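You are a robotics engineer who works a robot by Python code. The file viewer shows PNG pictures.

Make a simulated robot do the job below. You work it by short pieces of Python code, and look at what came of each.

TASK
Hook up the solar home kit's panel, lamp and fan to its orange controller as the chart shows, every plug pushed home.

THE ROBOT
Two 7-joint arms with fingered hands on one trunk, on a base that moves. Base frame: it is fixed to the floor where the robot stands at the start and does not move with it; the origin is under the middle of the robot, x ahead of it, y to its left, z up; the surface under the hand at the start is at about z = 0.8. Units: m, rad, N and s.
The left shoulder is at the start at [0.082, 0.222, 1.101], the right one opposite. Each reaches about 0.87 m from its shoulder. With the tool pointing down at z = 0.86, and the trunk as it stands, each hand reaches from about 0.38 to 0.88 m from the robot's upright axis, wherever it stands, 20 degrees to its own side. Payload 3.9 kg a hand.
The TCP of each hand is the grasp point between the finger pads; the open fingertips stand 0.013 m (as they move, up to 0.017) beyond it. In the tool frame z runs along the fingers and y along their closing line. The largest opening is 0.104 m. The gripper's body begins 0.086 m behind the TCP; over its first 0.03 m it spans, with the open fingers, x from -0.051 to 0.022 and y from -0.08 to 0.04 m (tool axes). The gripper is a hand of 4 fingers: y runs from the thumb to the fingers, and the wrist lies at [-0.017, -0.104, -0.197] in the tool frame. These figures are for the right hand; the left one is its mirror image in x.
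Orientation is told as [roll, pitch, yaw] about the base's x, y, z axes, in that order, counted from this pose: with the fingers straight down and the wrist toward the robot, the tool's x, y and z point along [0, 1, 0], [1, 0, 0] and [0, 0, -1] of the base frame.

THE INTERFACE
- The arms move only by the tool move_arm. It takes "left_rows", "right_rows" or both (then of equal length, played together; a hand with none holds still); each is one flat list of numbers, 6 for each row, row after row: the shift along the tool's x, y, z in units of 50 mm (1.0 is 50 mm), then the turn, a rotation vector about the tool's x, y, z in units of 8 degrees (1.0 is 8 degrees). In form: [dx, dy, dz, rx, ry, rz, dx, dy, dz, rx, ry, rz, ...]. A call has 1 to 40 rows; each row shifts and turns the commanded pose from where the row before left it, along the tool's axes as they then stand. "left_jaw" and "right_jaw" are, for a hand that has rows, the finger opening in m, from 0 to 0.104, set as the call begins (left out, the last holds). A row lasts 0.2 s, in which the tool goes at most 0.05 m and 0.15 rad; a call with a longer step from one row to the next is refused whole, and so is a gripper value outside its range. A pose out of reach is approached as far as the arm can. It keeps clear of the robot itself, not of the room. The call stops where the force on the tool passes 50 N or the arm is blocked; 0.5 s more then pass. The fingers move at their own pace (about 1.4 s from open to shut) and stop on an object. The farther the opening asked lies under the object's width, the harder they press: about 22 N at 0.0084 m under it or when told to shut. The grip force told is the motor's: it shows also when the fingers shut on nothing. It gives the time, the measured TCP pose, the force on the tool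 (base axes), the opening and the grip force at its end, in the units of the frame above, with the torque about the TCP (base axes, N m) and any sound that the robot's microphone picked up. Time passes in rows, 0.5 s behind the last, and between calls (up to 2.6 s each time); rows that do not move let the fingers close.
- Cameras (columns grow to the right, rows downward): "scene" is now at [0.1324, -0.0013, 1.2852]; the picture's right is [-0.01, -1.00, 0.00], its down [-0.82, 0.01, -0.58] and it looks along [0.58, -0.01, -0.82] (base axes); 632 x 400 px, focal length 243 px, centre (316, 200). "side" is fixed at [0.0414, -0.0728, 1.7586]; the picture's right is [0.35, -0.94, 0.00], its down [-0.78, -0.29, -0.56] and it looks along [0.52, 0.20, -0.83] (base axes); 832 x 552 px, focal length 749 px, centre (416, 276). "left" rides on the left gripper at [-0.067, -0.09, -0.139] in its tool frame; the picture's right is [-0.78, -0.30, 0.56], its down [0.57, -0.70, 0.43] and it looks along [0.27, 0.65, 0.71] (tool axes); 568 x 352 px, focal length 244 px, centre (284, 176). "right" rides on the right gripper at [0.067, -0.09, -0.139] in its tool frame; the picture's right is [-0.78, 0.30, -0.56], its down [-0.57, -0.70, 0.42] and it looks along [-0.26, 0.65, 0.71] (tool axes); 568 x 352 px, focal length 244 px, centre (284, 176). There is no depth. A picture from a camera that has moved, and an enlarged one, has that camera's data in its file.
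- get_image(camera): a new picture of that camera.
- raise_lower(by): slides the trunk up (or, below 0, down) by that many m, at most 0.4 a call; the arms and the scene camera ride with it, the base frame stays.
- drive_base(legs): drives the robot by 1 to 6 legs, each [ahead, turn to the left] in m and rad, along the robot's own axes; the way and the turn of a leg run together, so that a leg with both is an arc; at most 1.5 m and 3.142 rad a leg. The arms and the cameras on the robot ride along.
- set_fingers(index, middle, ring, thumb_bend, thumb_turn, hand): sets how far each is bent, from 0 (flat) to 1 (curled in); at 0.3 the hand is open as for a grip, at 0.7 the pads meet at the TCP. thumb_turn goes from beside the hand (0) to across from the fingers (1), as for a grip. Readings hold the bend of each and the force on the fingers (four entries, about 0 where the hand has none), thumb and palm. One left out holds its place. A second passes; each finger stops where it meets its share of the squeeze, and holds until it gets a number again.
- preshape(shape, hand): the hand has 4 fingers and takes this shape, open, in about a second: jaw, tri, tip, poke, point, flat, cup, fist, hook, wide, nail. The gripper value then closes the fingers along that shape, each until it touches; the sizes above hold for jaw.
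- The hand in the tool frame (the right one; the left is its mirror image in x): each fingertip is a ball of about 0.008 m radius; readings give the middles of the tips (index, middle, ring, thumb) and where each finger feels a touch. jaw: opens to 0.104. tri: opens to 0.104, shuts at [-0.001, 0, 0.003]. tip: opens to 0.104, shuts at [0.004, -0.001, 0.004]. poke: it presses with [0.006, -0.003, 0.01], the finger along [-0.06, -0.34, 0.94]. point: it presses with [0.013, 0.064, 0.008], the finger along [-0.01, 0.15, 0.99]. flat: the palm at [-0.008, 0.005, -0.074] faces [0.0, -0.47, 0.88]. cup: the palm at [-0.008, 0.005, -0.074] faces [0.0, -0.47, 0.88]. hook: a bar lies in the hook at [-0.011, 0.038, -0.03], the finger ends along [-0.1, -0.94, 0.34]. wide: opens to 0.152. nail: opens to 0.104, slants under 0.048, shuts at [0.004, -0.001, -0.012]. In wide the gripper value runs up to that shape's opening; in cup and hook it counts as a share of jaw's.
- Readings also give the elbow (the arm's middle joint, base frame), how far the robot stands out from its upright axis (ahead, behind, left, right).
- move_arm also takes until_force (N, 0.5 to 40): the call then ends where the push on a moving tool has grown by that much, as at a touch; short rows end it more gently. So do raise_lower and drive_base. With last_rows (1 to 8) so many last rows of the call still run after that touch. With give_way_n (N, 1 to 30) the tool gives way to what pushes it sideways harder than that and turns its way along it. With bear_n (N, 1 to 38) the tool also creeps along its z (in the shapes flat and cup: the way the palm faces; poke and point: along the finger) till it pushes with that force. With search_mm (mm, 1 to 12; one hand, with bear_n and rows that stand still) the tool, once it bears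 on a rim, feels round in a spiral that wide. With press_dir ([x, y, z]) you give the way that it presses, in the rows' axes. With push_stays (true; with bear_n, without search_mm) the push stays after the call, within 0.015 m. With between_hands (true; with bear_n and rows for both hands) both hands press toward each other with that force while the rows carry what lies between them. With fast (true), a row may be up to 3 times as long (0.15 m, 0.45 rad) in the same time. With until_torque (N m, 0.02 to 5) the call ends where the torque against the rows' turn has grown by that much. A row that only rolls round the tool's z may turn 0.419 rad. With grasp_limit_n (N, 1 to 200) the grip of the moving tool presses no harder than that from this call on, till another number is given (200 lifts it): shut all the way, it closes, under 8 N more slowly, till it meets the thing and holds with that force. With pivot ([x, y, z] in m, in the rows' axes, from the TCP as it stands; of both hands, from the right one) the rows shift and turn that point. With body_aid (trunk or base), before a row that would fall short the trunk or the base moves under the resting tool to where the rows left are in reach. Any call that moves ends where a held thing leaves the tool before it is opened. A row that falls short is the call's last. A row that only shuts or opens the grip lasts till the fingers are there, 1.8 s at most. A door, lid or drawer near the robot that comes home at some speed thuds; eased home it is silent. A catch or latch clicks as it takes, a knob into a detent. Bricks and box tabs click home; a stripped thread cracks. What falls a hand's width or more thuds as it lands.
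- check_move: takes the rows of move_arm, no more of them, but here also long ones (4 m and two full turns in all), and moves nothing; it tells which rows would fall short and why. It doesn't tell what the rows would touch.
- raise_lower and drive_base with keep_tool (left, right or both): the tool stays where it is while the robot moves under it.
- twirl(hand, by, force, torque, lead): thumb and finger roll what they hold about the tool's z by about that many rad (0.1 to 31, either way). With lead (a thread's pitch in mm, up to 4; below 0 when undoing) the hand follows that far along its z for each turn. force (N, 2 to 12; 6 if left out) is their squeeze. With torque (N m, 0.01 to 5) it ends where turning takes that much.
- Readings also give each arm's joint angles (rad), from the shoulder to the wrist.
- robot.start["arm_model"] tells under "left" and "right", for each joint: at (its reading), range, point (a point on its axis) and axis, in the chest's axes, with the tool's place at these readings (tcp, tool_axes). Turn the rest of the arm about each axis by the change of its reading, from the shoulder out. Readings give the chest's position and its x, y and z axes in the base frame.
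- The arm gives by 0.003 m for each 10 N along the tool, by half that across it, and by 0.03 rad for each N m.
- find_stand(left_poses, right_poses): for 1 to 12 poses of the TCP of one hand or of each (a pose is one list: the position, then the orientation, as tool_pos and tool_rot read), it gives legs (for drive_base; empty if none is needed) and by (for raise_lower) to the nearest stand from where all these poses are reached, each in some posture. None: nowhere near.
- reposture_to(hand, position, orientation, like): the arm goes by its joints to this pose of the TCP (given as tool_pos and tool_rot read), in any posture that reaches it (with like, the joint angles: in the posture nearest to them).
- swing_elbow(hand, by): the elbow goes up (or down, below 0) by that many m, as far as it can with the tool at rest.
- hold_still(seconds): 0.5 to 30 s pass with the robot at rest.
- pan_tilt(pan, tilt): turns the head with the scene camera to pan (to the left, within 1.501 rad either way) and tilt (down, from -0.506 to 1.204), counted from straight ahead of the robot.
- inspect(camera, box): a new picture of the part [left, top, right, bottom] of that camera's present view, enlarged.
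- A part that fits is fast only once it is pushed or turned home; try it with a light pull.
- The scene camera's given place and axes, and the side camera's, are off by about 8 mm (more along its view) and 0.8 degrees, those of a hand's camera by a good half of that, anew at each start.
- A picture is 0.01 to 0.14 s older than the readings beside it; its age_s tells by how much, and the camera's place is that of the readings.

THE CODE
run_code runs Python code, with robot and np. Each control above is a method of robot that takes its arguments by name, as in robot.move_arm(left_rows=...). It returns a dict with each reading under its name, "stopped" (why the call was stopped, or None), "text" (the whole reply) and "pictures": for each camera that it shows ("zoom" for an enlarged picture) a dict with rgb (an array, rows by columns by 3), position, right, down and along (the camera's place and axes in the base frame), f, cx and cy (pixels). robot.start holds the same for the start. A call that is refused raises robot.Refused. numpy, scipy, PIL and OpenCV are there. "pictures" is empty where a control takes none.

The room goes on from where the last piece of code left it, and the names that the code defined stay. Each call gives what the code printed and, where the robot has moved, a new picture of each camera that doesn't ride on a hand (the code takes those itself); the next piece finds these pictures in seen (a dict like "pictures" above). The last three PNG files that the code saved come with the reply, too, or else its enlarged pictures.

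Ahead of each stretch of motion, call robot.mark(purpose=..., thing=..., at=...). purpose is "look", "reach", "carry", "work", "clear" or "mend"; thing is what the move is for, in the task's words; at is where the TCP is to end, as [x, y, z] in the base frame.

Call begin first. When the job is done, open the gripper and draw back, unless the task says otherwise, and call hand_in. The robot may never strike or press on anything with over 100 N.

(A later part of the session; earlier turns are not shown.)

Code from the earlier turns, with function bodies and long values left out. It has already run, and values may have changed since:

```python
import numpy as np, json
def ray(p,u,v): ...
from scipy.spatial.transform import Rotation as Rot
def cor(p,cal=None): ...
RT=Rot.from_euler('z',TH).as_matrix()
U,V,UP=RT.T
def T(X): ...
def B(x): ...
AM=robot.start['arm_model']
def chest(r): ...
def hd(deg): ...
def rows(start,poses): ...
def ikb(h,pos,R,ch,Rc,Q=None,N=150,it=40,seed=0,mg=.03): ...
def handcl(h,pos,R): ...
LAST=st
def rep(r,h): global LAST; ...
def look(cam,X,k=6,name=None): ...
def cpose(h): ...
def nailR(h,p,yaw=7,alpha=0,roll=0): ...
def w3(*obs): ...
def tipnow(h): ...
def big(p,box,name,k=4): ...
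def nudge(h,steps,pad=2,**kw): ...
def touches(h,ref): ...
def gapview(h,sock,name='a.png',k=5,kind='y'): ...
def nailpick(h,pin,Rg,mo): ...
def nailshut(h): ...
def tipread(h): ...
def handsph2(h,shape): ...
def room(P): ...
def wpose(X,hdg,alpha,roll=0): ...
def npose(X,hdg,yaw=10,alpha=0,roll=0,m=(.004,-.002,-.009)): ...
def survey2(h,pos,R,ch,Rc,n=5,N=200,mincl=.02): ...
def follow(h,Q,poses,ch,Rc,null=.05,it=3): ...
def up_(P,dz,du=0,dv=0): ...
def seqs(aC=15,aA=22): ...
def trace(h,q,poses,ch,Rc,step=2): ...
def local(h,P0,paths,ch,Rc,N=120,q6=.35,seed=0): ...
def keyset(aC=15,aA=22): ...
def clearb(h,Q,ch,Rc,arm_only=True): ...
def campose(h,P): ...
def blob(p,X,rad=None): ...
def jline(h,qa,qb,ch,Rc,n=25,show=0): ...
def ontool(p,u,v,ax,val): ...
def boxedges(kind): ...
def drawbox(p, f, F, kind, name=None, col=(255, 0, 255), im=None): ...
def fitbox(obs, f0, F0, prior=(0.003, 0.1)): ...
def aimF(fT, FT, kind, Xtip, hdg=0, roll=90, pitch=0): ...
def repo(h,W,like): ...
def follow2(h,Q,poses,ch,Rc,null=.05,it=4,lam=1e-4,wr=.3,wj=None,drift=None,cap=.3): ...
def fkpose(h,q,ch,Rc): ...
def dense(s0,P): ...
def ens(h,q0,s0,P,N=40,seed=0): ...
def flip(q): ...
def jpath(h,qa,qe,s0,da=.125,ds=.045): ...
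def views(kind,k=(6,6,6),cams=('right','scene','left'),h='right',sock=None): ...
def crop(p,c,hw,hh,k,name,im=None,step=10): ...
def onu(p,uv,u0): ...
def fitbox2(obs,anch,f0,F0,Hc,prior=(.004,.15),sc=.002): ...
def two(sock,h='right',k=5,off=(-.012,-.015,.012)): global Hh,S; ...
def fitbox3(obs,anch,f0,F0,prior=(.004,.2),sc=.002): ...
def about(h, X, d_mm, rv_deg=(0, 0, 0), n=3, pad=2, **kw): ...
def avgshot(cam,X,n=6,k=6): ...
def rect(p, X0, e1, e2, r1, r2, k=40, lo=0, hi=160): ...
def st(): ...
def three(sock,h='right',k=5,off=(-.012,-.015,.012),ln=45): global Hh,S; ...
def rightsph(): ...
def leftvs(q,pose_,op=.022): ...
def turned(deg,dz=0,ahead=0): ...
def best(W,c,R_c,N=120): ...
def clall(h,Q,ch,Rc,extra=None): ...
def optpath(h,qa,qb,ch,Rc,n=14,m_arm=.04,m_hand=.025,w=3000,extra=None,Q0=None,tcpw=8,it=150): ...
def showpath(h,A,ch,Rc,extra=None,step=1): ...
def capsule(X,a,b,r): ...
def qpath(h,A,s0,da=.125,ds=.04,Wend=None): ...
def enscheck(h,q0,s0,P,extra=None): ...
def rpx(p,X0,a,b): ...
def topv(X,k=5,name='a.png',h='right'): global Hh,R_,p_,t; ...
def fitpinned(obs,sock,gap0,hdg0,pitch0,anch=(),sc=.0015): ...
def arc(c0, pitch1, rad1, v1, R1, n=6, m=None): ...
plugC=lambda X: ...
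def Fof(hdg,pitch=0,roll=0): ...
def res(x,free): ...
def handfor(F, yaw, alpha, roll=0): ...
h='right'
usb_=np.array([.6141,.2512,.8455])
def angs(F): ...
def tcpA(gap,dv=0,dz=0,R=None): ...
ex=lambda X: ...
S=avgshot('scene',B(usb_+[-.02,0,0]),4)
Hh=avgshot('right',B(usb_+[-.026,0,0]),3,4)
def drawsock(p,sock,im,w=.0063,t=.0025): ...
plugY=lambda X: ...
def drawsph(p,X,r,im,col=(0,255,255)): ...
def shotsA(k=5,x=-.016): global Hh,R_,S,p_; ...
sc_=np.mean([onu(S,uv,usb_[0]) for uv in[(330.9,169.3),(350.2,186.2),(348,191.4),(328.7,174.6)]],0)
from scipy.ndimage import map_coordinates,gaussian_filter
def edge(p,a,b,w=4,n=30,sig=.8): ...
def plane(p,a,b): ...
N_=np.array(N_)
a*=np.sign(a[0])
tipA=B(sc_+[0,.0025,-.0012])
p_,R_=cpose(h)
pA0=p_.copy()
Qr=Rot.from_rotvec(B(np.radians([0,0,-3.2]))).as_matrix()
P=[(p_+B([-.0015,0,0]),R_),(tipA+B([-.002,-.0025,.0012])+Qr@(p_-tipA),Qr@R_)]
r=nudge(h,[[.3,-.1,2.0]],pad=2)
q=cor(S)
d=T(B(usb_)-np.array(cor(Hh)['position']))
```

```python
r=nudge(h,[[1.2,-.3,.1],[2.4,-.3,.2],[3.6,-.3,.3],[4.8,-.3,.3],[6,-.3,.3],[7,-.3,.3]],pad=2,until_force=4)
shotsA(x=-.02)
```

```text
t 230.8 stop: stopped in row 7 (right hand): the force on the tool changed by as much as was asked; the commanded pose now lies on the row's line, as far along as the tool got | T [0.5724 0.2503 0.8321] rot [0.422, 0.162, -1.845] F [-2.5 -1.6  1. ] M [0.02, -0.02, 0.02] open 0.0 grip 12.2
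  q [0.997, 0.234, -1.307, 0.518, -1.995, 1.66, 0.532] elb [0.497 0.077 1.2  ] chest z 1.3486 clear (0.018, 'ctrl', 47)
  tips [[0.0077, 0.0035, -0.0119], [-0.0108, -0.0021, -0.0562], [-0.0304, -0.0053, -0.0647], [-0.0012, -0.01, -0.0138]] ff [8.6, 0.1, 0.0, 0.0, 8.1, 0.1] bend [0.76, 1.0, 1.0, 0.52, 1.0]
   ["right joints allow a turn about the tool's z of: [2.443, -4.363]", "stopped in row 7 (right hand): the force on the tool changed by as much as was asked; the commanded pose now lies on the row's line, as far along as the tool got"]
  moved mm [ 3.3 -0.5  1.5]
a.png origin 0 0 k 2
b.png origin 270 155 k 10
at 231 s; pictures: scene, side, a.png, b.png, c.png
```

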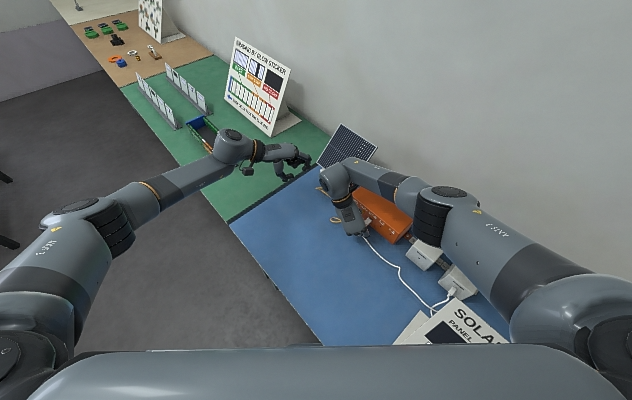

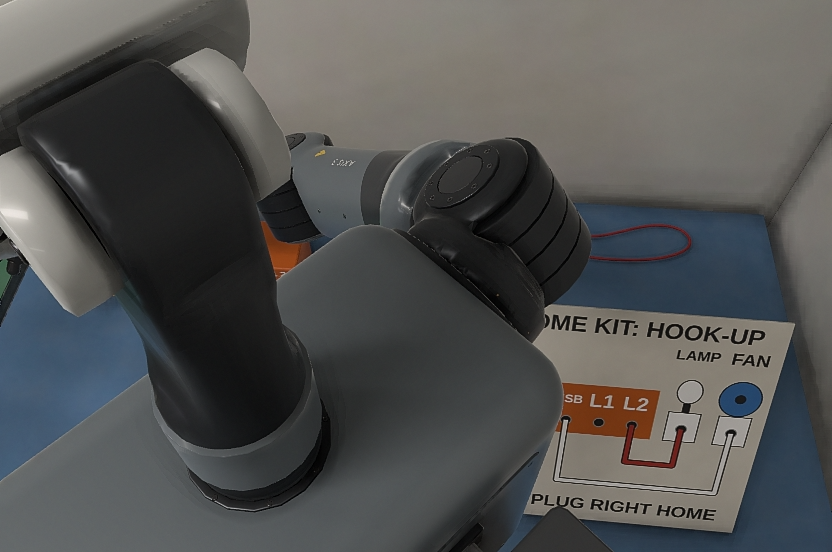

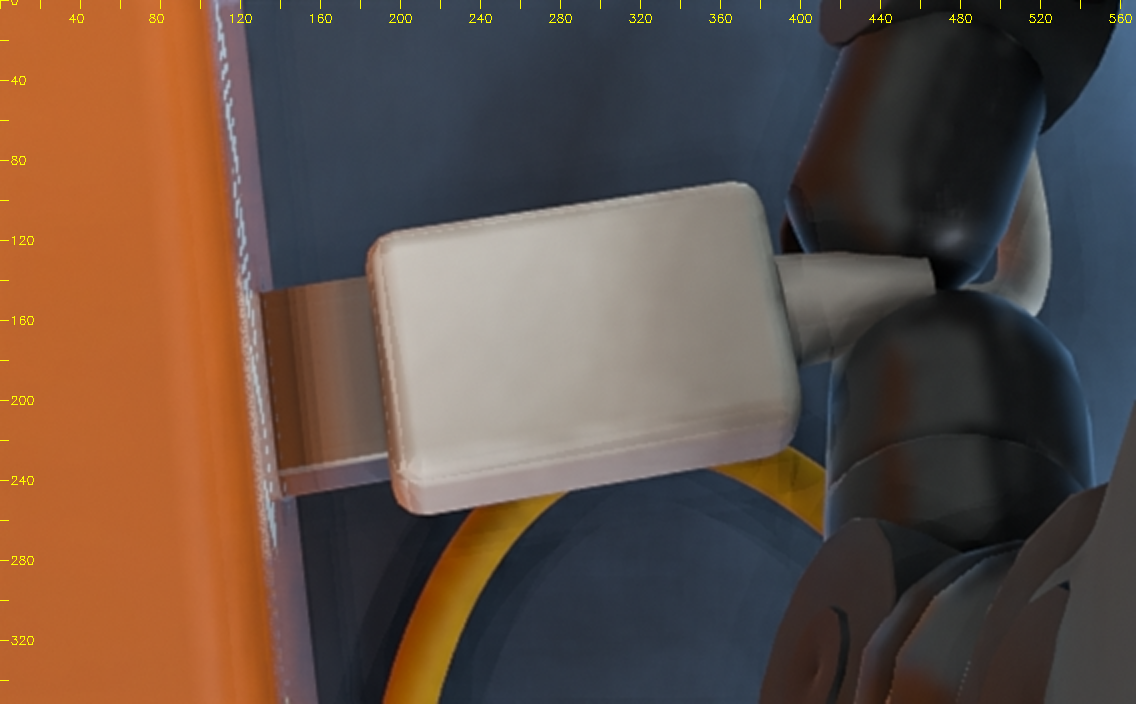

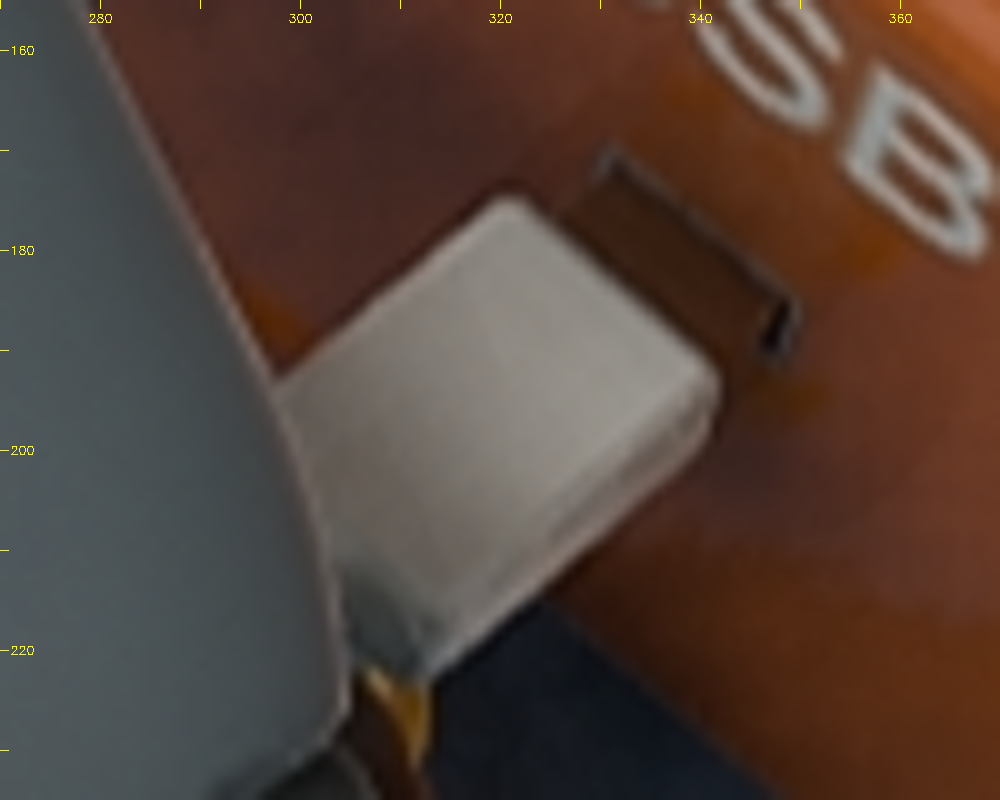

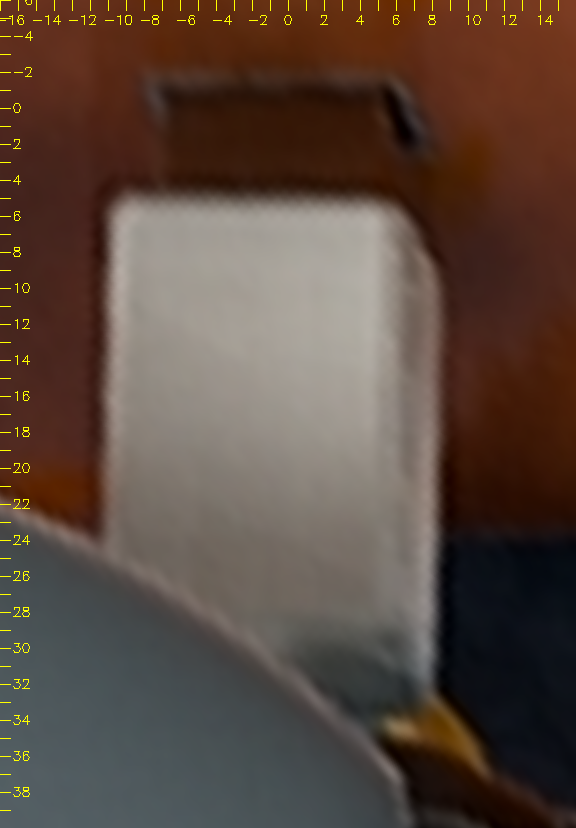

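```python
def axisfit(L):
    N_=[]
    for p,a_,b_ in L:
        a2,b2,e=edge(p,a_,b_,3);n=plane(p,a2,b2);n*=np.sign(n[1]);N_.append(n);print(a2.round(1),b2.round(1),round(e,2),'app hdg %.2f per pitch %.2f'%(np.degrees(-n[0]/n[1]),n[2]/n[1]))
    N_=np.array(N_);a=np.linalg.svd(N_)[2][-1];a*=np.sign(a[0]);o=np.degrees([np.arctan2(a[1],a[0]),np.arcsin(a[2])]);print('hdg %.1f pitch %.1f'%tuple(o));return o
o=axisfit([(Hh,(205,114),(360,92)),(Hh,(290,244.5),(350,235)),(S,(318,176),(300,191.5)),(S,(338,202),(316,220.5))])
assert abs(o).max()<3.5
r=nudge(h,[[2,-.3,0],[4,-.6,0],[6,-.7,0],[8,-.7,0],[10,-.7,0],[12,-.7,0],[14,-.7,0],[15.5,-.7,0]],pad=2,until_force=19)
shotsA(x=-.02)
```

```text
[205.1 114.4] [359.9  91.5] 0.07 app hdg 0.06 per pitch -0.40
[290.  244.5] [349.9 234.3] 0.06 app hdg -0.17 per pitch -0.27
[318.3 176.3] [299.9 191.4] 0.05 app hdg -1.49 per pitch 0.30
[337.9 201.9] [316.1 220.7] 0.05 app hdg -0.87 per pitch 0.26
hdg -0.7 pitch -1.9
t 233.1 stop: None | T [0.5824 0.2501 0.8322] rot [0.42, 0.162, -1.845] F [-11.6  -1.3   0. ] M [0.08, -0.17, -0.04] open 0.0 grip 11.5
  q [1.005, 0.225, -1.307, 0.469, -1.993, 1.648, 0.49] elb [0.491 0.082 1.202] chest z 1.3475 clear (0.009, 'ctrl', 47)
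  tips [[0.0081, 0.0055, -0.0111], [-0.0108, -0.0021, -0.0562], [-0.0304, -0.0053, -0.0647], [-0.0012, -0.008, -0.0149]] ff [13.7, 0.0, 0.1, 0.0, 11.0, 0.0] bend [0.76, 1.0, 1.0, 0.53, 1.0]
   ["right joints allow a turn about the tool's z of: [2.443, -3.491]", 'heard: snap']
  moved mm [10.   0.5  0.3]
a.png origin 0 0 k 2
b.png origin 270 155 k 10
at 233 s; pictures: scene, side, a.png, b.png, c.png
```

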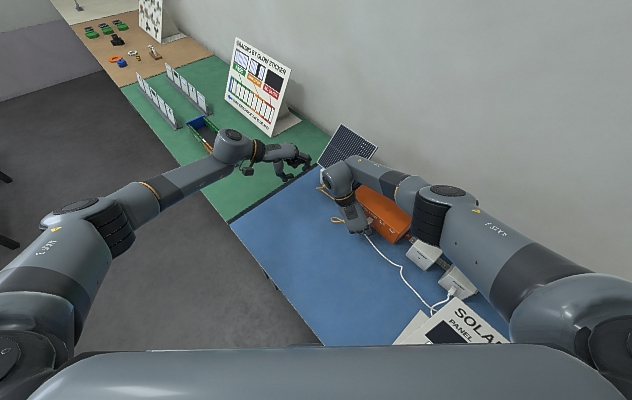

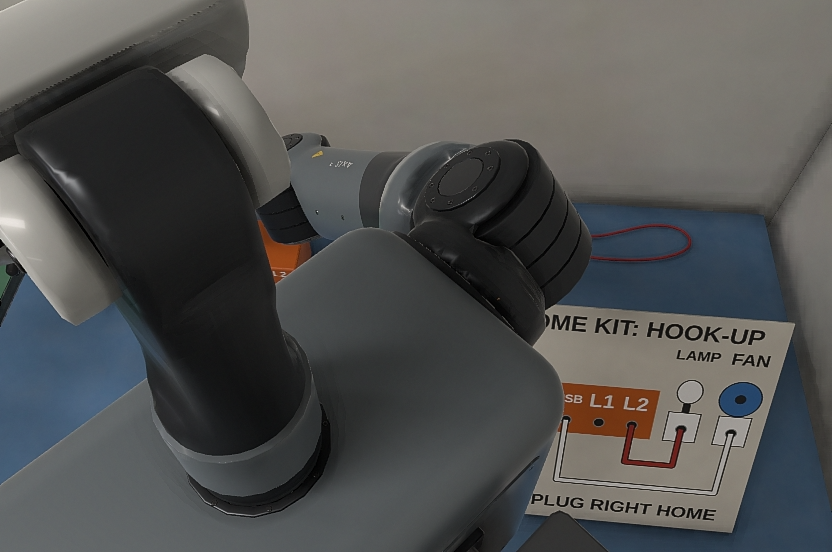

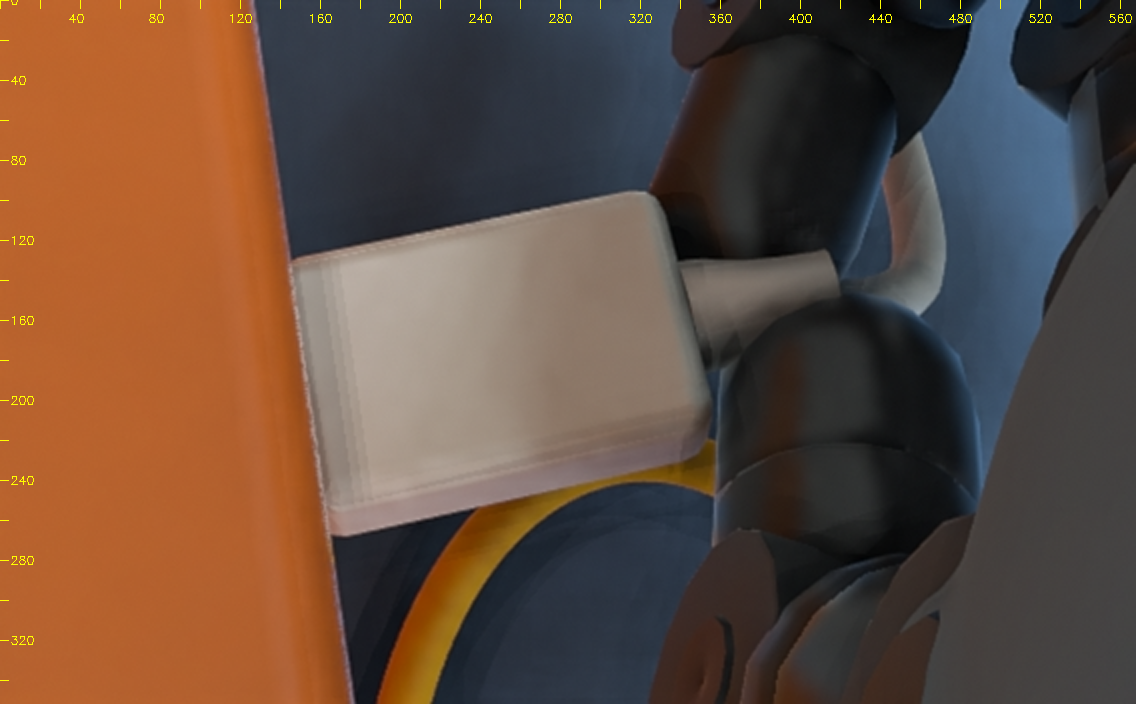

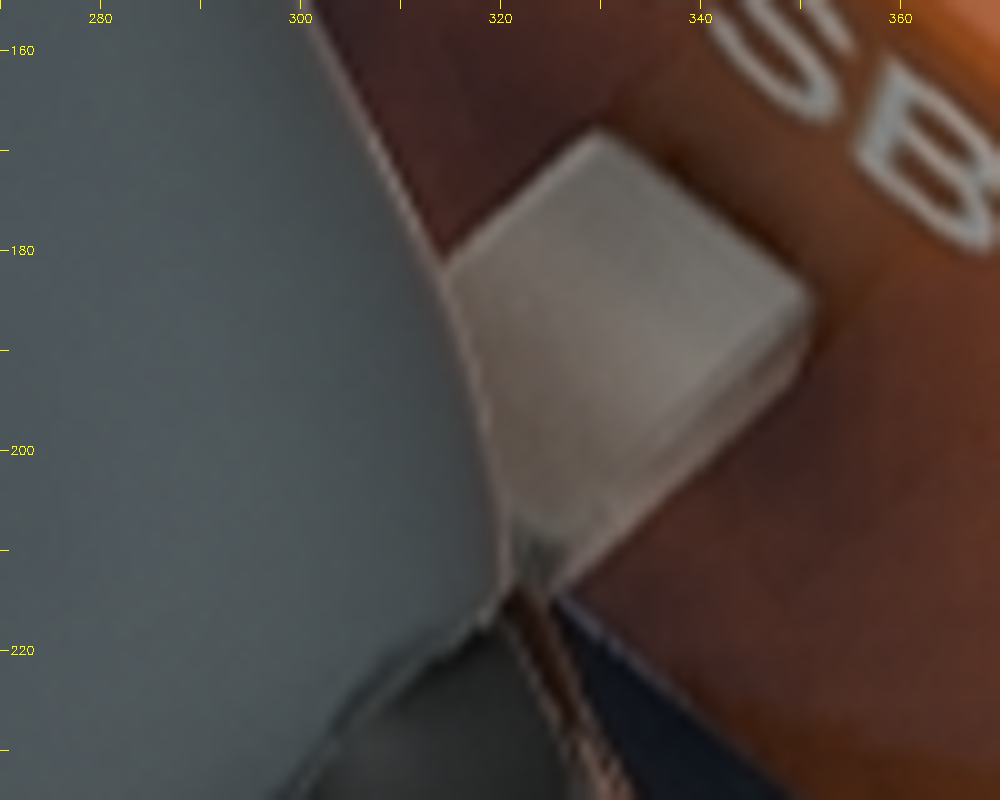

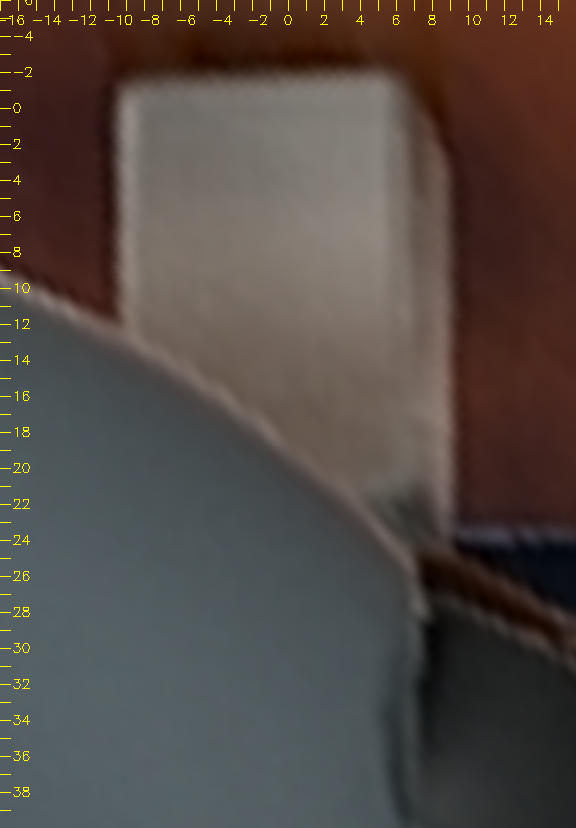

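```python
r=nudge(h,[[-3.5,0,0],[-7,0,0],[-9,0,0],[-10.5,0,0]],pad=3)
shotsA(x=-.02)
```

```text
t 234.8 stop: None | T [0.5786 0.248  0.8313] rot [0.42, 0.16, -1.847] F [ 2.2  0.6 -0.7] M [-0.03, 0.04, -0.04] open 0.0 grip 12.0
  q [0.998, 0.241, -1.311, 0.51, -1.991, 1.655, 0.517] elb [0.496 0.076 1.199] chest z 1.3489 clear (0.011, 'ctrl', 47)
  tips [[0.0062, 0.0026, -0.0109], [-0.0108, -0.0021, -0.0562], [-0.0304, -0.0053, -0.0647], [-0.0011, -0.0097, -0.0147]] ff [8.1, 0.0, 0.1, 0.0, 8.6, 0.0] bend [0.76, 1.0, 1.0, 0.52, 1.0]
   ["right joints allow a turn about the tool's z of: [2.443, -4.363]"]
  moved mm [-3.8 -1.4 -1.4]
a.png origin 0 0 k 2
b.png origin 270 155 k 10
at 235 s; pictures: scene, side, a.png, b.png, c.png
```

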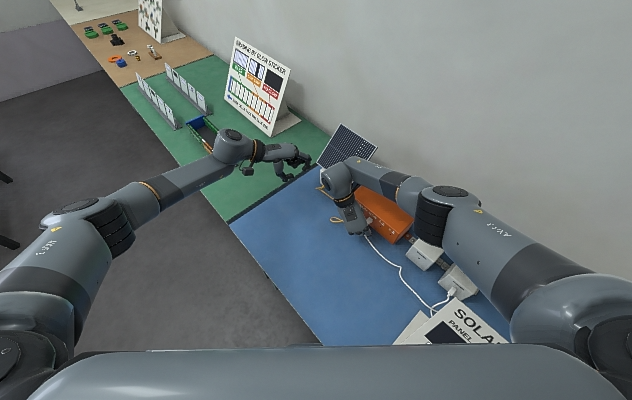

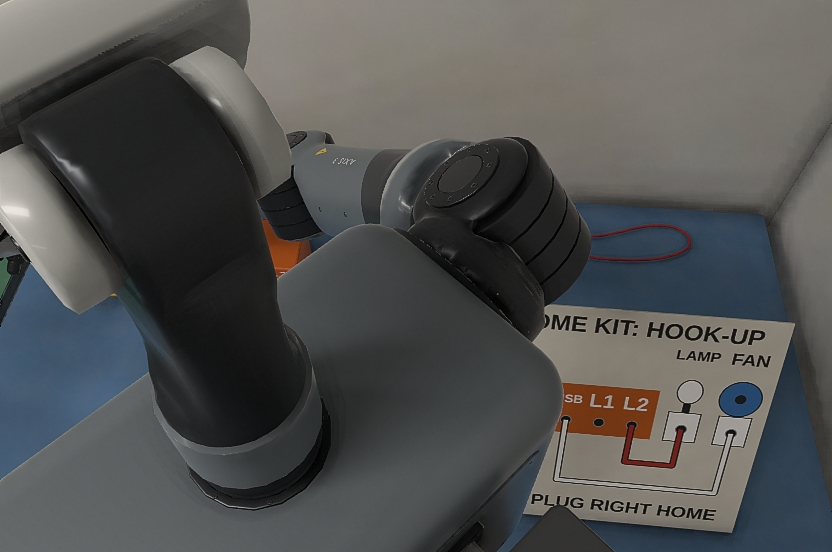

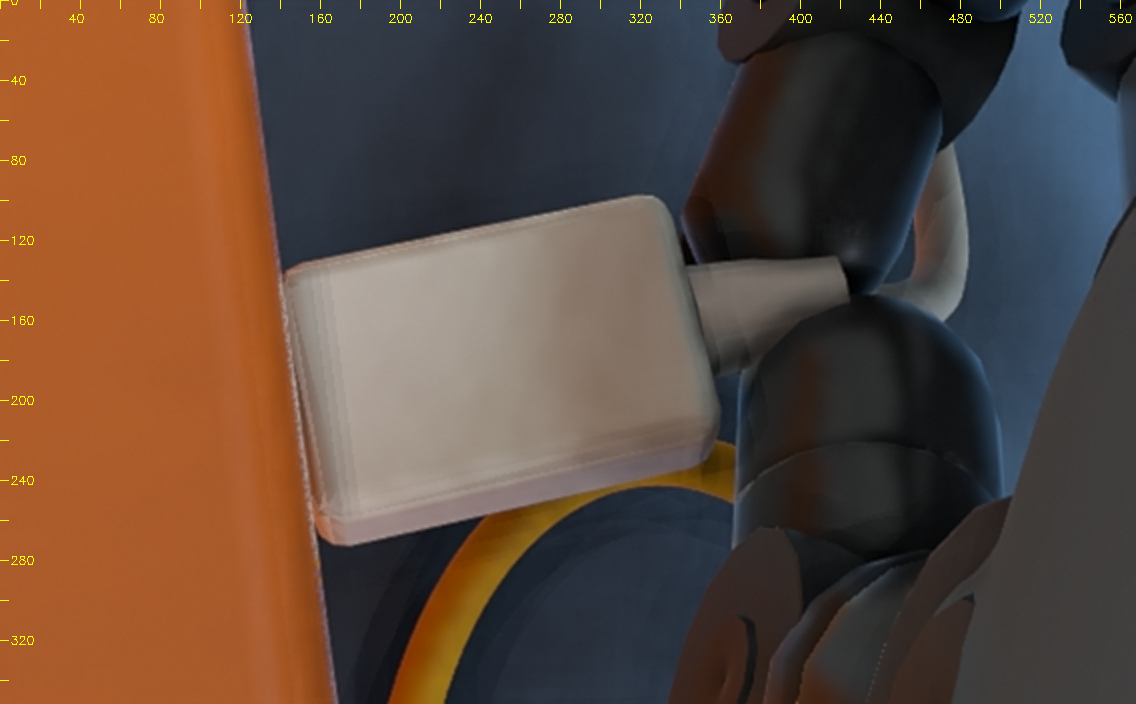

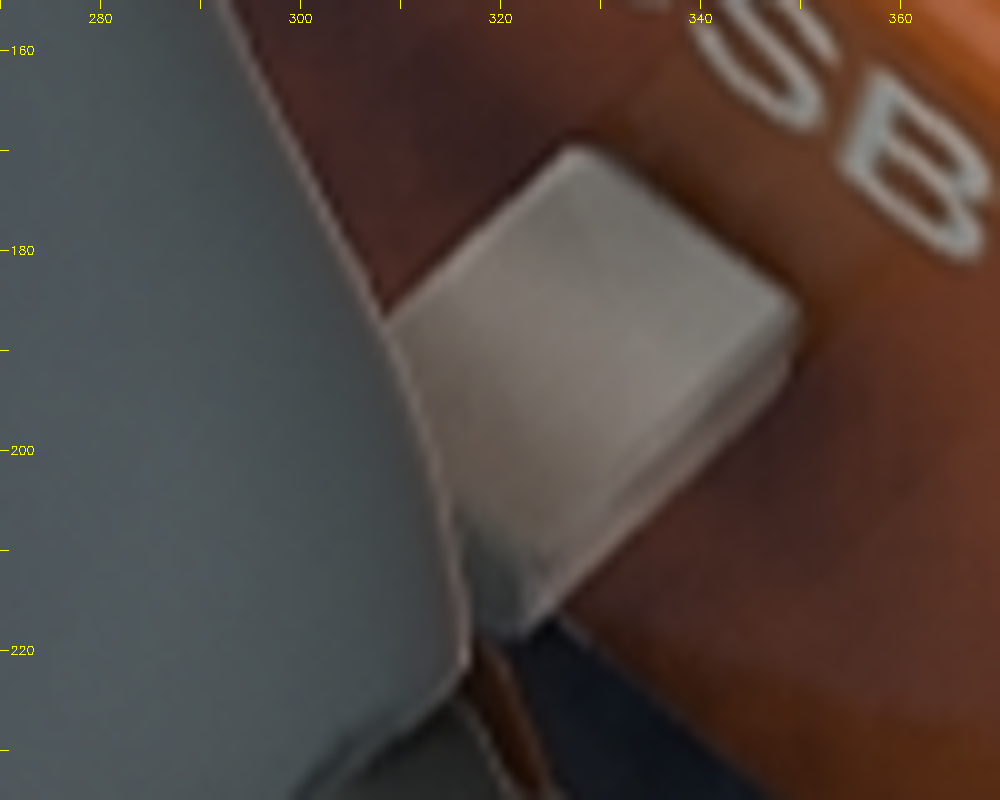

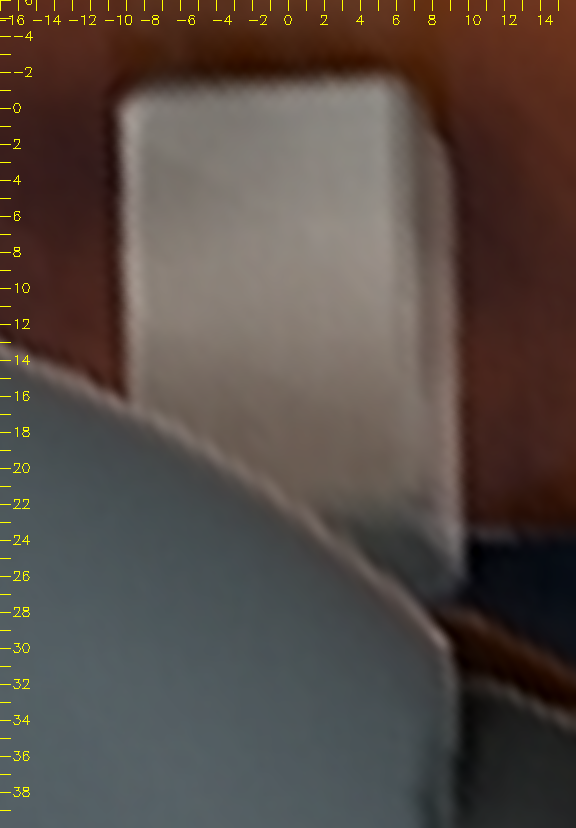

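```python
ch,Rc=chest(LAST)
a2=np.array([np.cos(np.radians(95)),np.sin(np.radians(95)),0]);r2tip=np.array([.746,-.2065,.806]);r2front=r2tip-a2*.0135;r2rear=r2front-a2*.027;r2pin=r2rear-a2*.0085+[0,0,.003]
print(r2pin)
tipsO=np.array([[0.0081,0.018,-0.0117],[0.0007,-0.0203,-0.0133]]);tipsC=np.array([[0.0079,0.0046,-0.0115],[0.0006,-0.0108,-0.0126]]);mC=tipsC.mean(0)
lp_=np.array([.6142,.0613,.8455]);l2_=np.array([.6141,.1714,.8452])
rg=np.array(AM[h]['range'])
def best(pos,R,n=4,N=250):
    Q,ok=ikb(h,pos,R,ch,Rc,N=N);Q=Q[ok]
    if not len(Q): print('   none');return
    c_,k_,E_=clearb(h,Q,ch,Rc);mg=np.minimum(Q-rg[:,0],rg[:,1]-Q).min(1);sc=np.minimum(c_,.06)+.1*np.minimum(mg,.3)
    for sg in(1,-1):
        I=[i for i in np.argsort(-sc) if Q[i,5]*sg>0];o=[]
        for i in I:
            if all(np.linalg.norm(Q[i]-Q[j])>.7 for j in o): o.append(i)
            if len(o)>=n: break
        for i in o: print('   ',Q[i].round(2),'clear %.3f %s margin %.2f'%(c_[i],k_[i],mg[i]))
for yaw,al,ro in[(25,20,0),(25,14,0),(25,8,0)]:
    R=nailR(h,hd(95),yaw,al,ro);pos=B(r2pin)-R@mC
    print(yaw,al,ro,handcl(h,pos,R),'open z',[round(T(pos+R@x)[2],4) for x in tipsO],'closed z',[round(T(pos+R@x)[2],4) for x in tipsC]);best(pos,R,3)
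```

```text
[ 0.7503 -0.2553  0.809 ]
25 20 0 [('table', -0.002), ('back', 0.051), ('ring', 0.09)] open z [np.float64(0.8068), np.float64(0.8116)] closed z [np.float64(0.8085), np.float64(0.8095)]
    [-0.56  1.36 -0.43  1.24 -2.02  0.05 -1.8 ] clear 0.114 back margin 0.59
    [-0.68  1.15 -0.16  1.21 -1.69  0.13 -2.41] clear 0.066 chart margin 0.48
    [ 0.77  1.49 -2.26  1.54  2.55  0.51  0.59] clear 0.088 ring margin 0.31
    [-0.61  1.3  -0.43  1.22 -1.31 -0.03 -2.56] clear 0.084 chart margin 0.44
    [-0.15  1.54 -1.19  1.24 -1.37 -0.23 -2.09] clear 0.126 back margin 0.91
    [ 0.27  1.57 -1.76  1.25 -1.29 -0.35 -1.99] clear 0.121 back margin 0.80
25 14 0 [('table', -0.001), ('back', 0.051), ('ring', 0.073)] open z [np.float64(0.8073), np.float64(0.8112)] closed z [np.float64(0.8085), np.float64(0.8095)]
    [-0.69  1.07  0.03  1.31 -2.28  0.34 -2.01] clear 0.066 chart margin 0.46
    [-0.55  1.39 -0.38  1.36 -2.58  0.26 -1.3 ] clear 0.104 back margin 0.29
    [ 0.97  1.38 -2.51  1.54  2.76  0.56  0.49] clear 0.069 ring margin 0.05
    [ 0.51  1.56 -2.08  1.33 -0.93 -0.4  -2.31] clear 0.124 ring margin 0.49
    [-0.24  1.54 -1.12  1.35 -0.78 -0.29 -2.77] clear 0.109 chart margin 0.24
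    [-0.63  1.3  -0.52  1.4  -0.34 -0.28  2.72] clear 0.054 chart margin 0.28
25 8 0 [('table', -0.001), ('back', 0.051), ('ring', 0.056)] open z [np.float64(0.8079), np.float64(0.8108)] closed z [np.float64(0.8085), np.float64(0.8095)]
    [-0.68  1.07  0.05  1.39 -2.54  0.48 -1.82] clear 0.070 chart margin 0.32
    [-0.52  1.4  -0.4   1.43 -2.69  0.41 -1.23] clear 0.106 back margin 0.18
    [ 2.78  2.39  2.54  1.28 -2.79  0.34 -1.11] clear 0.106 back margin 0.03
    [ 0.62  1.55 -2.22  1.42 -0.61 -0.46 -2.63] clear 0.105 ring margin 0.34
    [-0.56  1.37 -0.64  1.47 -0.2  -0.42  2.63] clear 0.063 chart margin 0.37
    [ 0.94  0.33  2.4   1.45 -0.34 -0.87 -1.08] clear 0.078 ring margin 0.17
at 235 s; pictures: none, as the robot has not moved
```

```python
plugA_=lambda X:{'plugA':capsule(X,usb_,usb_+[-.037,0,0],.009)}
for yaw in(20,27):
  for al in(8,14,20):
    for ro in(-10,0,10,20):
        R=nailR(h,hd(0),yaw,al,ro);o=[]
        for s_ in(lp_,l2_):
            pos=B(s_+[-.033,0,.003])-R@mC;o.append(handcl(h,pos,R)[:2])
        cam=T(pos+R@np.array([.067,-.09,-.139]))-l2_
        print(yaw,al,ro,o,'cam',(cam*1e3).round(0))
for ro in(-10,-6,6,10):
    R=nailR(h,hd(95),25,16,ro);pos=B(r2pin)-R@mC
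    print(ro,handcl(h,pos,R),'open z',[float(round(T(pos+R@x)[2],4)) for x in tipsO],'closed z',[float(round(T(pos+R@x)[2],4)) for x in tipsC]);best(pos,R,2)
```

```text
20 8 -10 [[('lamp', 0.016), ('ctrl', 0.024)], [('ctrl', 0.01), ('table', 0.038)]] cam [ 37.  83. 129.]
20 8 0 [[('lamp', 0.013), ('bulb', 0.022)], [('ctrl', 0.01), ('table', 0.039)]] cam [ 37.  60. 141.]
20 8 10 [[('bulb', 0.001), ('lamp', 0.012)], [('ctrl', 0.012), ('table', 0.035)]] cam [ 37.  35. 149.]
20 8 20 [[('bulb', -0.014), ('lamp', 0.015)], [('ctrl', 0.016), ('table', 0.031)]] cam [ 37.   9. 153.]
20 14 -10 [[('lamp', 0.018), ('ctrl', 0.027)], [('ctrl', 0.014), ('table', 0.038)]] cam [ 22.  84. 135.]
20 14 0 [[('lamp', 0.017), ('bulb', 0.026)], [('ctrl', 0.014), ('table', 0.038)]] cam [ 22.  60. 148.]
20 14 10 [[('bulb', 0.007), ('lamp', 0.016)], [('ctrl', 0.016), ('table', 0.035)]] cam [ 22.  34. 156.]
20 14 20 [[('bulb', -0.005), ('lamp', 0.018)], [('ctrl', 0.018), ('table', 0.031)]] cam [ 22.   7. 160.]
20 20 -10 [[('lamp', 0.019), ('ctrl', 0.029)], [('ctrl', 0.018), ('table', 0.038)]] cam [  7.  85. 140.]
20 20 0 [[('lamp', 0.019), ('ctrl', 0.033)], [('ctrl', 0.018), ('table', 0.038)]] cam [  7.  60. 153.]
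20 20 10 [[('bulb', 0.016), ('lamp', 0.019)], [('ctrl', 0.019), ('table', 0.035)]] cam [  7.  33. 161.]
20 20 20 [[('bulb', 0.007), ('lamp', 0.019)], [('ctrl', 0.019), ('table', 0.031)]] cam [  7.   5. 164.]
27 8 -10 [[('lamp', 0.011), ('ctrl', 0.023)], [('ctrl', 0.004), ('table', 0.038)]] cam [ 44.  72. 131.]
27 8 0 [[('lamp', 0.007), ('bulb', 0.011)], [('ctrl', 0.004), ('table', 0.038)]] cam [ 44.  49. 142.]
27 8 10 [[('bulb', -0.009), ('lamp', 0.007)], [('ctrl', 0.007), ('table', 0.035)]] cam [ 44.  24. 148.]
27 8 20 [[('bulb', -0.018), ('lamp', 0.01)], [('ctrl', 0.011), ('table', 0.031)]] cam [ 44.  -2. 150.]
27 14 -10 [[('lamp', 0.014), ('ctrl', 0.025)], [('ctrl', 0.008), ('table', 0.038)]] cam [ 29.  74. 139.]
27 14 0 [[('lamp', 0.011), ('bulb', 0.014)], [('ctrl', 0.008), ('table', 0.038)]] cam [ 29.  49. 149.]
27 14 10 [[('bulb', -0.004), ('lamp', 0.011)], [('ctrl', 0.011), ('table', 0.034)]] cam [ 29.  23. 156.]
27 14 20 [[('bulb', -0.01), ('lamp', 0.014)], [('ctrl', 0.014), ('table', 0.031)]] cam [ 29.  -4. 157.]
27 20 -10 [[('lamp', 0.015), ('ctrl', 0.027)], [('ctrl', 0.012), ('table', 0.039)]] cam [ 13.  75. 144.]
27 20 0 [[('lamp', 0.014), ('bulb', 0.021)], [('ctrl', 0.012), ('table', 0.037)]] cam [ 13.  49. 155.]
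27 20 10 [[('bulb', 0.006), ('lamp', 0.015)], [('ctrl', 0.015), ('table', 0.034)]] cam [ 13.  22. 161.]
27 20 20 [[('bulb', 0.002), ('lamp', 0.015)], [('ctrl', 0.015), ('table', 0.03)]] cam [ 13.  -6. 162.]
-10 [('table', -0.001), ('back', 0.056), ('ring', 0.077)] open z [0.8108, 0.8083] closed z [0.81, 0.808]
    [ 0.55  1.51 -1.97  1.58  2.69  0.71  0.31] clear 0.076 ring margin 0.18
    [ 0.05  1.55 -1.32  1.58  2.72  0.6   0.06] clear 0.083 ring margin 0.14
    [ 0.54  1.49 -2.24  1.34 -0.83 -0.7  -2.29] clear 0.122 chart margin 0.33
    [ 0.14  1.53 -1.69  1.34 -0.89 -0.6  -2.45] clear 0.107 chart margin 0.55
-6 [('table', 0.0), ('back', 0.054), ('ring', 0.077)] open z [0.8093, 0.8095] closed z [0.8094, 0.8086]
    [-0.72  1.05  0.04  1.35 -2.54  0.25 -1.75] clear 0.057 chart margin 0.32
    [ 0.8   1.44 -2.31  1.56  2.7   0.67  0.46] clear 0.074 ring margin 0.16
    [ 0.15  1.56 -1.67  1.34 -0.93 -0.5  -2.42] clear 0.118 chart margin 0.58
    [ 0.56  1.51 -2.23  1.33 -0.89 -0.59 -2.25] clear 0.130 ring margin 0.34
6 [('table', -0.004), ('back', 0.048), ('ring', 0.082)] open z [0.805, 0.8131] closed z [0.8076, 0.8104]
    [-0.47  1.43 -0.58  1.23 -1.74  0.13 -2.02] clear 0.102 back margin 0.68
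    [ 0.01  1.59 -1.18  1.32 -2.44  0.1  -1.06] clear 0.080 back margin 0.42
    [ 0.69  1.53 -2.25  1.25 -1.34 -0.26 -1.82] clear 0.093 back margin 0.32
    [ 0.27  1.59 -1.67  1.26 -1.4  -0.15 -1.95] clear 0.099 back margin 0.89
10 [('table', -0.005), ('back', 0.047), ('ring', 0.086)] open z [0.8036, 0.8143] closed z [0.807, 0.811]
    [-0.34  1.5  -0.86  1.23 -1.1   0.07 -2.53] clear 0.116 back margin 0.47
    [-0.63  1.06  0.02  1.2  -1.87  0.49 -2.42] clear 0.068 chart margin 0.53
    [ 0.84  0.34  2.26  1.3  -0.54 -1.01 -0.72] clear 0.070 back margin 0.31
    [ 0.6   1.56 -1.97  1.24 -2.11 -0.06 -1.16] clear 0.064 back margin 0.60
at 235 s; pictures: none, as the robot has not moved
```

```python
Rr=nailR(h,hd(95),23,18,-3);pr_=B(r2pin)-Rr@mC;ph=pr_+UP*.04
best(ph,Rr,4);best(pr_,Rr,4)
s0=cpose(h);q0=np.array(LAST['right_joint angles'])
pl=s0[0]+B([-.02,-.005,.05]);ql=ikb(h,pl,s0[1],ch,Rc,Q=[q0])[0][0]
exAll=lambda X:{**plugC(X),**plugA_(X)}
for qg in([-.15,1.6,-1.2,1.4,-1.3,-.3,-2.2],[-.5,1.5,-.5,1.4,-2.2,.1,-1.6]):
    qh=ikb(h,ph,Rr,ch,Rc,Q=[qg])[0][0];print(qh.round(2))
    A=optpath(h,ql,qh,ch,Rc,n=16,m_arm=.05,m_hand=.04,extra=exAll);showpath(h,A,ch,Rc,exAll,2)
    P=[(s0[0]+B([-.003,0,.008]),s0[1]),(s0[0]+B([-.009,-.001,.026]),s0[1])]+qpath(h,A,(pl,s0[1]),da=.125,ds=.045)
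    H=enscheck(h,q0,s0,P,exAll)
    if qg[5]<0: A1,P1=A,P
    else: A2,P2=A,P
```

```text
[-0.83  1.04  0.16  1.39 -2.05  0.26 -2.26] clear 0.066 chart margin 0.32
    [-0.8   1.38 -0.1   1.46 -2.58  0.19 -1.34] clear 0.115 back margin 0.28
    [ 0.84  1.64 -2.24  1.69  2.62  0.54  0.38] clear 0.101 ring margin 0.25
    [ 0.26  1.72 -1.53  1.68  2.73  0.44  0.12] clear 0.109 ring margin 0.13
    [ 0.03  1.7  -1.48  1.43 -1.12 -0.39 -2.28] clear 0.128 chart margin 0.72
    [ 0.5   1.68 -2.04  1.42 -1.12 -0.47 -2.18] clear 0.127 chart margin 0.52
    [-0.56  1.59 -0.74  1.41 -1.1  -0.27 -2.51] clear 0.120 chart margin 0.50
    [ 0.91  0.36  2.33  1.53 -0.26 -1.17 -1.02] clear 0.088 chart margin 0.23
    [-0.7   1.1  -0.06  1.25 -2.07  0.14 -2.15] clear 0.062 chart margin 0.45
    [-0.65  1.26 -0.21  1.32 -2.53  0.15 -1.5 ] clear 0.100 chart margin 0.33
    [ 0.79  1.46 -2.3   1.55  2.59  0.61  0.53] clear 0.084 ring margin 0.27
    [ 0.28  1.58 -1.6   1.55  2.67  0.47  0.19] clear 0.090 ring margin 0.19
    [-0.56  1.36 -0.6   1.25 -1.17 -0.18 -2.65] clear 0.084 chart margin 0.35
    [ 0.26  1.56 -1.78  1.28 -1.12 -0.44 -2.2 ] clear 0.136 chart margin 0.78
    [ 0.8   0.31  2.3   1.41 -0.17 -1.09 -0.97] clear 0.054 chart margin 0.26
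    [ 0.69  1.47 -2.39  1.28 -1.04 -0.57 -2.04] clear 0.133 back margin 0.17
[-0.19  1.68 -1.22  1.42 -1.12 -0.36 -2.34]
0 [0.557 0.244 0.881] [ 1.01  0.4  -1.3   0.86 -1.94  1.77  0.69] arm 0.121 panel hand 0.035 plugA
2 [0.596 0.278 0.919] [ 0.99  0.67 -1.19  1.09 -1.8   1.58  0.35] arm 0.129 panel hand 0.039 ctrl
4 [0.646 0.276 0.932] [ 0.9   0.9  -1.13  1.24 -1.7   1.31 -0.02] arm 0.097 back hand 0.040 ctrl
6 [0.689 0.255 0.948] [ 0.77  1.12 -1.09  1.37 -1.61  1.03 -0.4 ] arm 0.063 back hand 0.048 ctrl
8 [0.723 0.223 0.974] [ 0.65  1.33 -1.06  1.5  -1.55  0.74 -0.77] arm 0.049 back hand 0.039 bulb
10 [0.749 0.138 0.969] [ 0.48  1.54 -1.06  1.59 -1.45  0.49 -1.12] arm 0.046 back hand 0.038 bulb
12 [0.768 0.019 0.93 ] [ 0.27  1.68 -1.1   1.59 -1.3   0.31 -1.44] arm 0.052 back hand 0.038 ring
14 [ 0.764 -0.095  0.885] [ 0.07  1.74 -1.15  1.55 -1.2   0.07 -1.79] arm 0.083 ring hand 0.040 back
16 [ 0.759 -0.201  0.848] [-0.1   1.7  -1.2   1.47 -1.15 -0.21 -2.16] arm 0.119 ring hand 0.043 back
17 [ 0.752 -0.256  0.836] [-0.19  1.68 -1.22  1.42 -1.12 -0.36 -2.34] arm 0.128 chart hand 0.040 table
rows 29 end [ 0.    1.69 -1.45  1.42 -1.12 -0.39 -2.27] sd [0.39 0.21 0.68 0.01 0.5  0.26 0.24] arm clearance min/10%/median 0.034 0.045 0.045 chart max step 0.4
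[-0.82  1.33 -0.05  1.43 -2.43  0.18 -1.55]
0 [0.557 0.244 0.881] [ 1.01  0.4  -1.3   0.86 -1.94  1.77  0.69] arm 0.121 panel hand 0.035 plugA
2 [0.626 0.258 0.922] [ 0.92  0.66 -1.05  1.08 -1.98  1.69  0.43] arm 0.130 panel hand 0.039 ctrl
4 [0.695 0.237 0.929] [ 0.74  0.86 -0.85  1.25 -2.06  1.51  0.15] arm 0.088 back hand 0.040 ctrl
6 [0.755 0.202 0.945] [ 0.54  1.02 -0.66  1.4  -2.14  1.31 -0.12] arm 0.057 back hand 0.040 bulb
8 [0.793 0.141 0.956] [ 0.3   1.18 -0.49  1.54 -2.2   1.14 -0.38] arm 0.048 back hand 0.038 bulb
10 [0.791 0.046 0.921] [-0.01  1.28 -0.34  1.58 -2.16  0.99 -0.6 ] arm 0.049 back hand 0.039 bulb
12 [ 0.793 -0.067  0.881] [-0.29  1.33 -0.22  1.51 -2.1   0.84 -0.83] arm 0.049 back hand 0.036 back
14 [ 0.776 -0.153  0.846] [-0.53  1.33 -0.15  1.49 -2.21  0.58 -1.12] arm 0.064 ring hand 0.040 back
16 [ 0.763 -0.221  0.837] [-0.73  1.33 -0.08  1.46 -2.36  0.31 -1.4 ] arm 0.105 back hand 0.040 table
17 [ 0.752 -0.256  0.836] [-0.82  1.33 -0.05  1.43 -2.43  0.18 -1.55] arm 0.118 back hand 0.040 table
rows 26 end [-0.79  1.41 -0.13  1.47 -2.66  0.19 -1.23] sd [0.02 0.04 0.05 0.02 0.13 0.01 0.17] arm clearance min/10%/median 0.039 0.040 0.040 back max step 0.28
at 235 s; pictures: none, as the robot has not moved
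```

```python
whiteC=lambda X:{'white':np.minimum(capsule(X,usb_+[-.04,0,0],[.535,.15,.825],.006),capsule(X,[.535,.15,.825],[.53,-.15,.84],.015))}
exAll=lambda X:{**plugC(X),**plugA_(X),**whiteC(X)}
qm=np.array([.45,1.68,-1.45,1.82,-1.4,1.15,0.])
res_={}
for nm,qg in(('neg',[-.15,1.6,-1.2,1.4,-1.3,-.3,-2.2]),('pos',[-.5,1.5,-.5,1.4,-2.2,.1,-1.6])):
    qh=ikb(h,ph,Rr,ch,Rc,Q=[qg])[0][0]
    Q0=np.r_[np.linspace(ql,qm,8)[1:],np.linspace(qm,qh,11)[1:-1]]
    A=optpath(h,ql,qh,ch,Rc,n=16,m_arm=.05,m_hand=.04,extra=exAll,Q0=Q0,tcpw=20);showpath(h,A,ch,Rc,exAll,2)
    P=[(s0[0]+B([-.003,0,.008]),s0[1]),(s0[0]+B([-.009,-.001,.026]),s0[1])]+qpath(h,A,(pl,s0[1]),da=.125,ds=.045)
    H=enscheck(h,q0,s0,P,exAll);res_[nm]=(A,P,H)
```

```text
0 [0.557 0.244 0.881] [ 1.01  0.4  -1.3   0.86 -1.94  1.77  0.69] arm 0.121 panel hand 0.035 plugA
2 [0.555 0.195 0.883] [ 0.9   0.72 -1.28  1.24 -1.79  1.67  0.39] arm 0.112 bulb hand 0.044 white
4 [0.548 0.136 0.89 ] [ 0.78  1.04 -1.26  1.55 -1.67  1.48  0.08] arm 0.084 bulb hand 0.048 white
6 [0.538 0.071 0.909] [ 0.65  1.36 -1.25  1.82 -1.59  1.27 -0.24] arm 0.055 bulb hand 0.039 bulb
8 [ 0.541 -0.003  0.914] [ 0.48  1.64 -1.26  1.95 -1.49  1.01 -0.58] arm 0.080 ring hand 0.040 ring
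10 [ 0.549 -0.084  0.9  ] [ 0.28  1.84 -1.3   1.97 -1.4   0.72 -0.94] arm 0.086 chart hand 0.039 ring
12 [ 0.591 -0.148  0.872] [ 0.1   1.87 -1.31  1.85 -1.33  0.4  -1.34] arm 0.089 chart hand 0.038 ring
14 [ 0.657 -0.191  0.852] [-0.03  1.83 -1.29  1.69 -1.25  0.1  -1.74] arm 0.106 chart hand 0.045 table
16 [ 0.722 -0.234  0.84 ] [-0.14  1.74 -1.25  1.51 -1.17 -0.2  -2.14] arm 0.121 chart hand 0.040 table
17 [ 0.752 -0.256  0.836] [-0.19  1.68 -1.22  1.42 -1.12 -0.36 -2.34] arm 0.128 chart hand 0.040 table
rows 25 end [ 0.04  1.69 -1.5   1.43 -1.12 -0.39 -2.27] sd [0.37 0.18 0.61 0.01 0.46 0.23 0.24] arm clearance min/10%/median 0.045 0.055 0.055 chart max step 0.43
0 [0.557 0.244 0.881] [ 1.01  0.4  -1.3   0.86 -1.94  1.77  0.69] arm 0.121 panel hand 0.035 plugA
2 [0.557 0.186 0.88 ] [ 0.81  0.69 -1.13  1.22 -1.92  1.77  0.44] arm 0.098 bulb hand 0.040 ctrl
4 [0.557 0.122 0.885] [ 0.57  0.95 -0.97  1.55 -1.91  1.68  0.2 ] arm 0.072 bulb hand 0.046 ctrl
6 [0.554 0.054 0.898] [ 0.33  1.2  -0.83  1.83 -1.92  1.56 -0.04] arm 0.059 bulb hand 0.039 bulb
8 [ 0.559 -0.028  0.9  ] [ 0.05  1.45 -0.69  1.98 -1.91  1.38 -0.27] arm 0.067 chart hand 0.040 cable
10 [ 0.567 -0.113  0.884] [-0.26  1.64 -0.57  2.01 -1.96  1.14 -0.51] arm 0.050 chart hand 0.038 fan
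12 [ 0.61  -0.172  0.867] [-0.54  1.73 -0.43  1.93 -2.09  0.84 -0.77] arm 0.059 chart hand 0.037 ring
14 [ 0.675 -0.202  0.846] [-0.69  1.63 -0.29  1.73 -2.22  0.59 -1.08] arm 0.092 chart hand 0.044 table
16 [ 0.73  -0.236  0.838] [-0.8   1.45 -0.13  1.53 -2.36  0.32 -1.39] arm 0.116 back hand 0.039 table
17 [ 0.752 -0.256  0.836] [-0.82  1.33 -0.05  1.43 -2.43  0.18 -1.55] arm 0.118 back hand 0.040 table
rows 23 end [-0.77  1.45 -0.18  1.49 -2.77  0.21 -1.06] sd [0.02 0.04 0.05 0.02 0.11 0.01 0.15] arm clearance min/10%/median 0.049 0.049 0.049 chart max step 0.58
at 235 s; pictures: none, as the robot has not moved
```

```python
robot.mark(purpose='clear',thing="controller's white USB plug",at=[float(x) for x in pl])
r=nudge(h,[[1.2,0,0],[1.2,0,0],[1,0,0],[-2,-.5,7],[-9,-2,25],[-20,-5,50]],pad=0,right_jaw=0.012)
S=look('scene',B(usb_+[-.02,0,0]),6,'b.png')
Hh=look('right',B(usb_+[-.02,0.01,0]),3,'a.png')
```

```text
t 236.4 stop: None | T [0.5591 0.2471 0.8817] rot [0.421, 0.163, -1.845] F [ 0.3 -0.4  0. ] M [-0.01, -0.03, 0.03] open 0.0134 grip 0.1
  q [1.014, 0.401, -1.302, 0.857, -1.941, 1.775, 0.679] elb [0.537 0.05  1.217] chest z 1.3467 clear (0.041, 'ctrl', 48)
  tips [[0.0082, 0.013, -0.012], [-0.0104, -0.0034, -0.046], [-0.0302, -0.0066, -0.0541], [0.0, -0.0153, -0.0129]] ff [0.0, 0.0, 0.0, 0.1, 0.0, 0.0] bend [0.74, 0.93, 0.95, 0.5, 1.0]
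   ["right joints allow a turn about the tool's z of: [2.443, -4.363]"]
  moved mm [-18.2  -3.8  51.7]
at 236 s; pictures: scene, side, b.png, a.png
```

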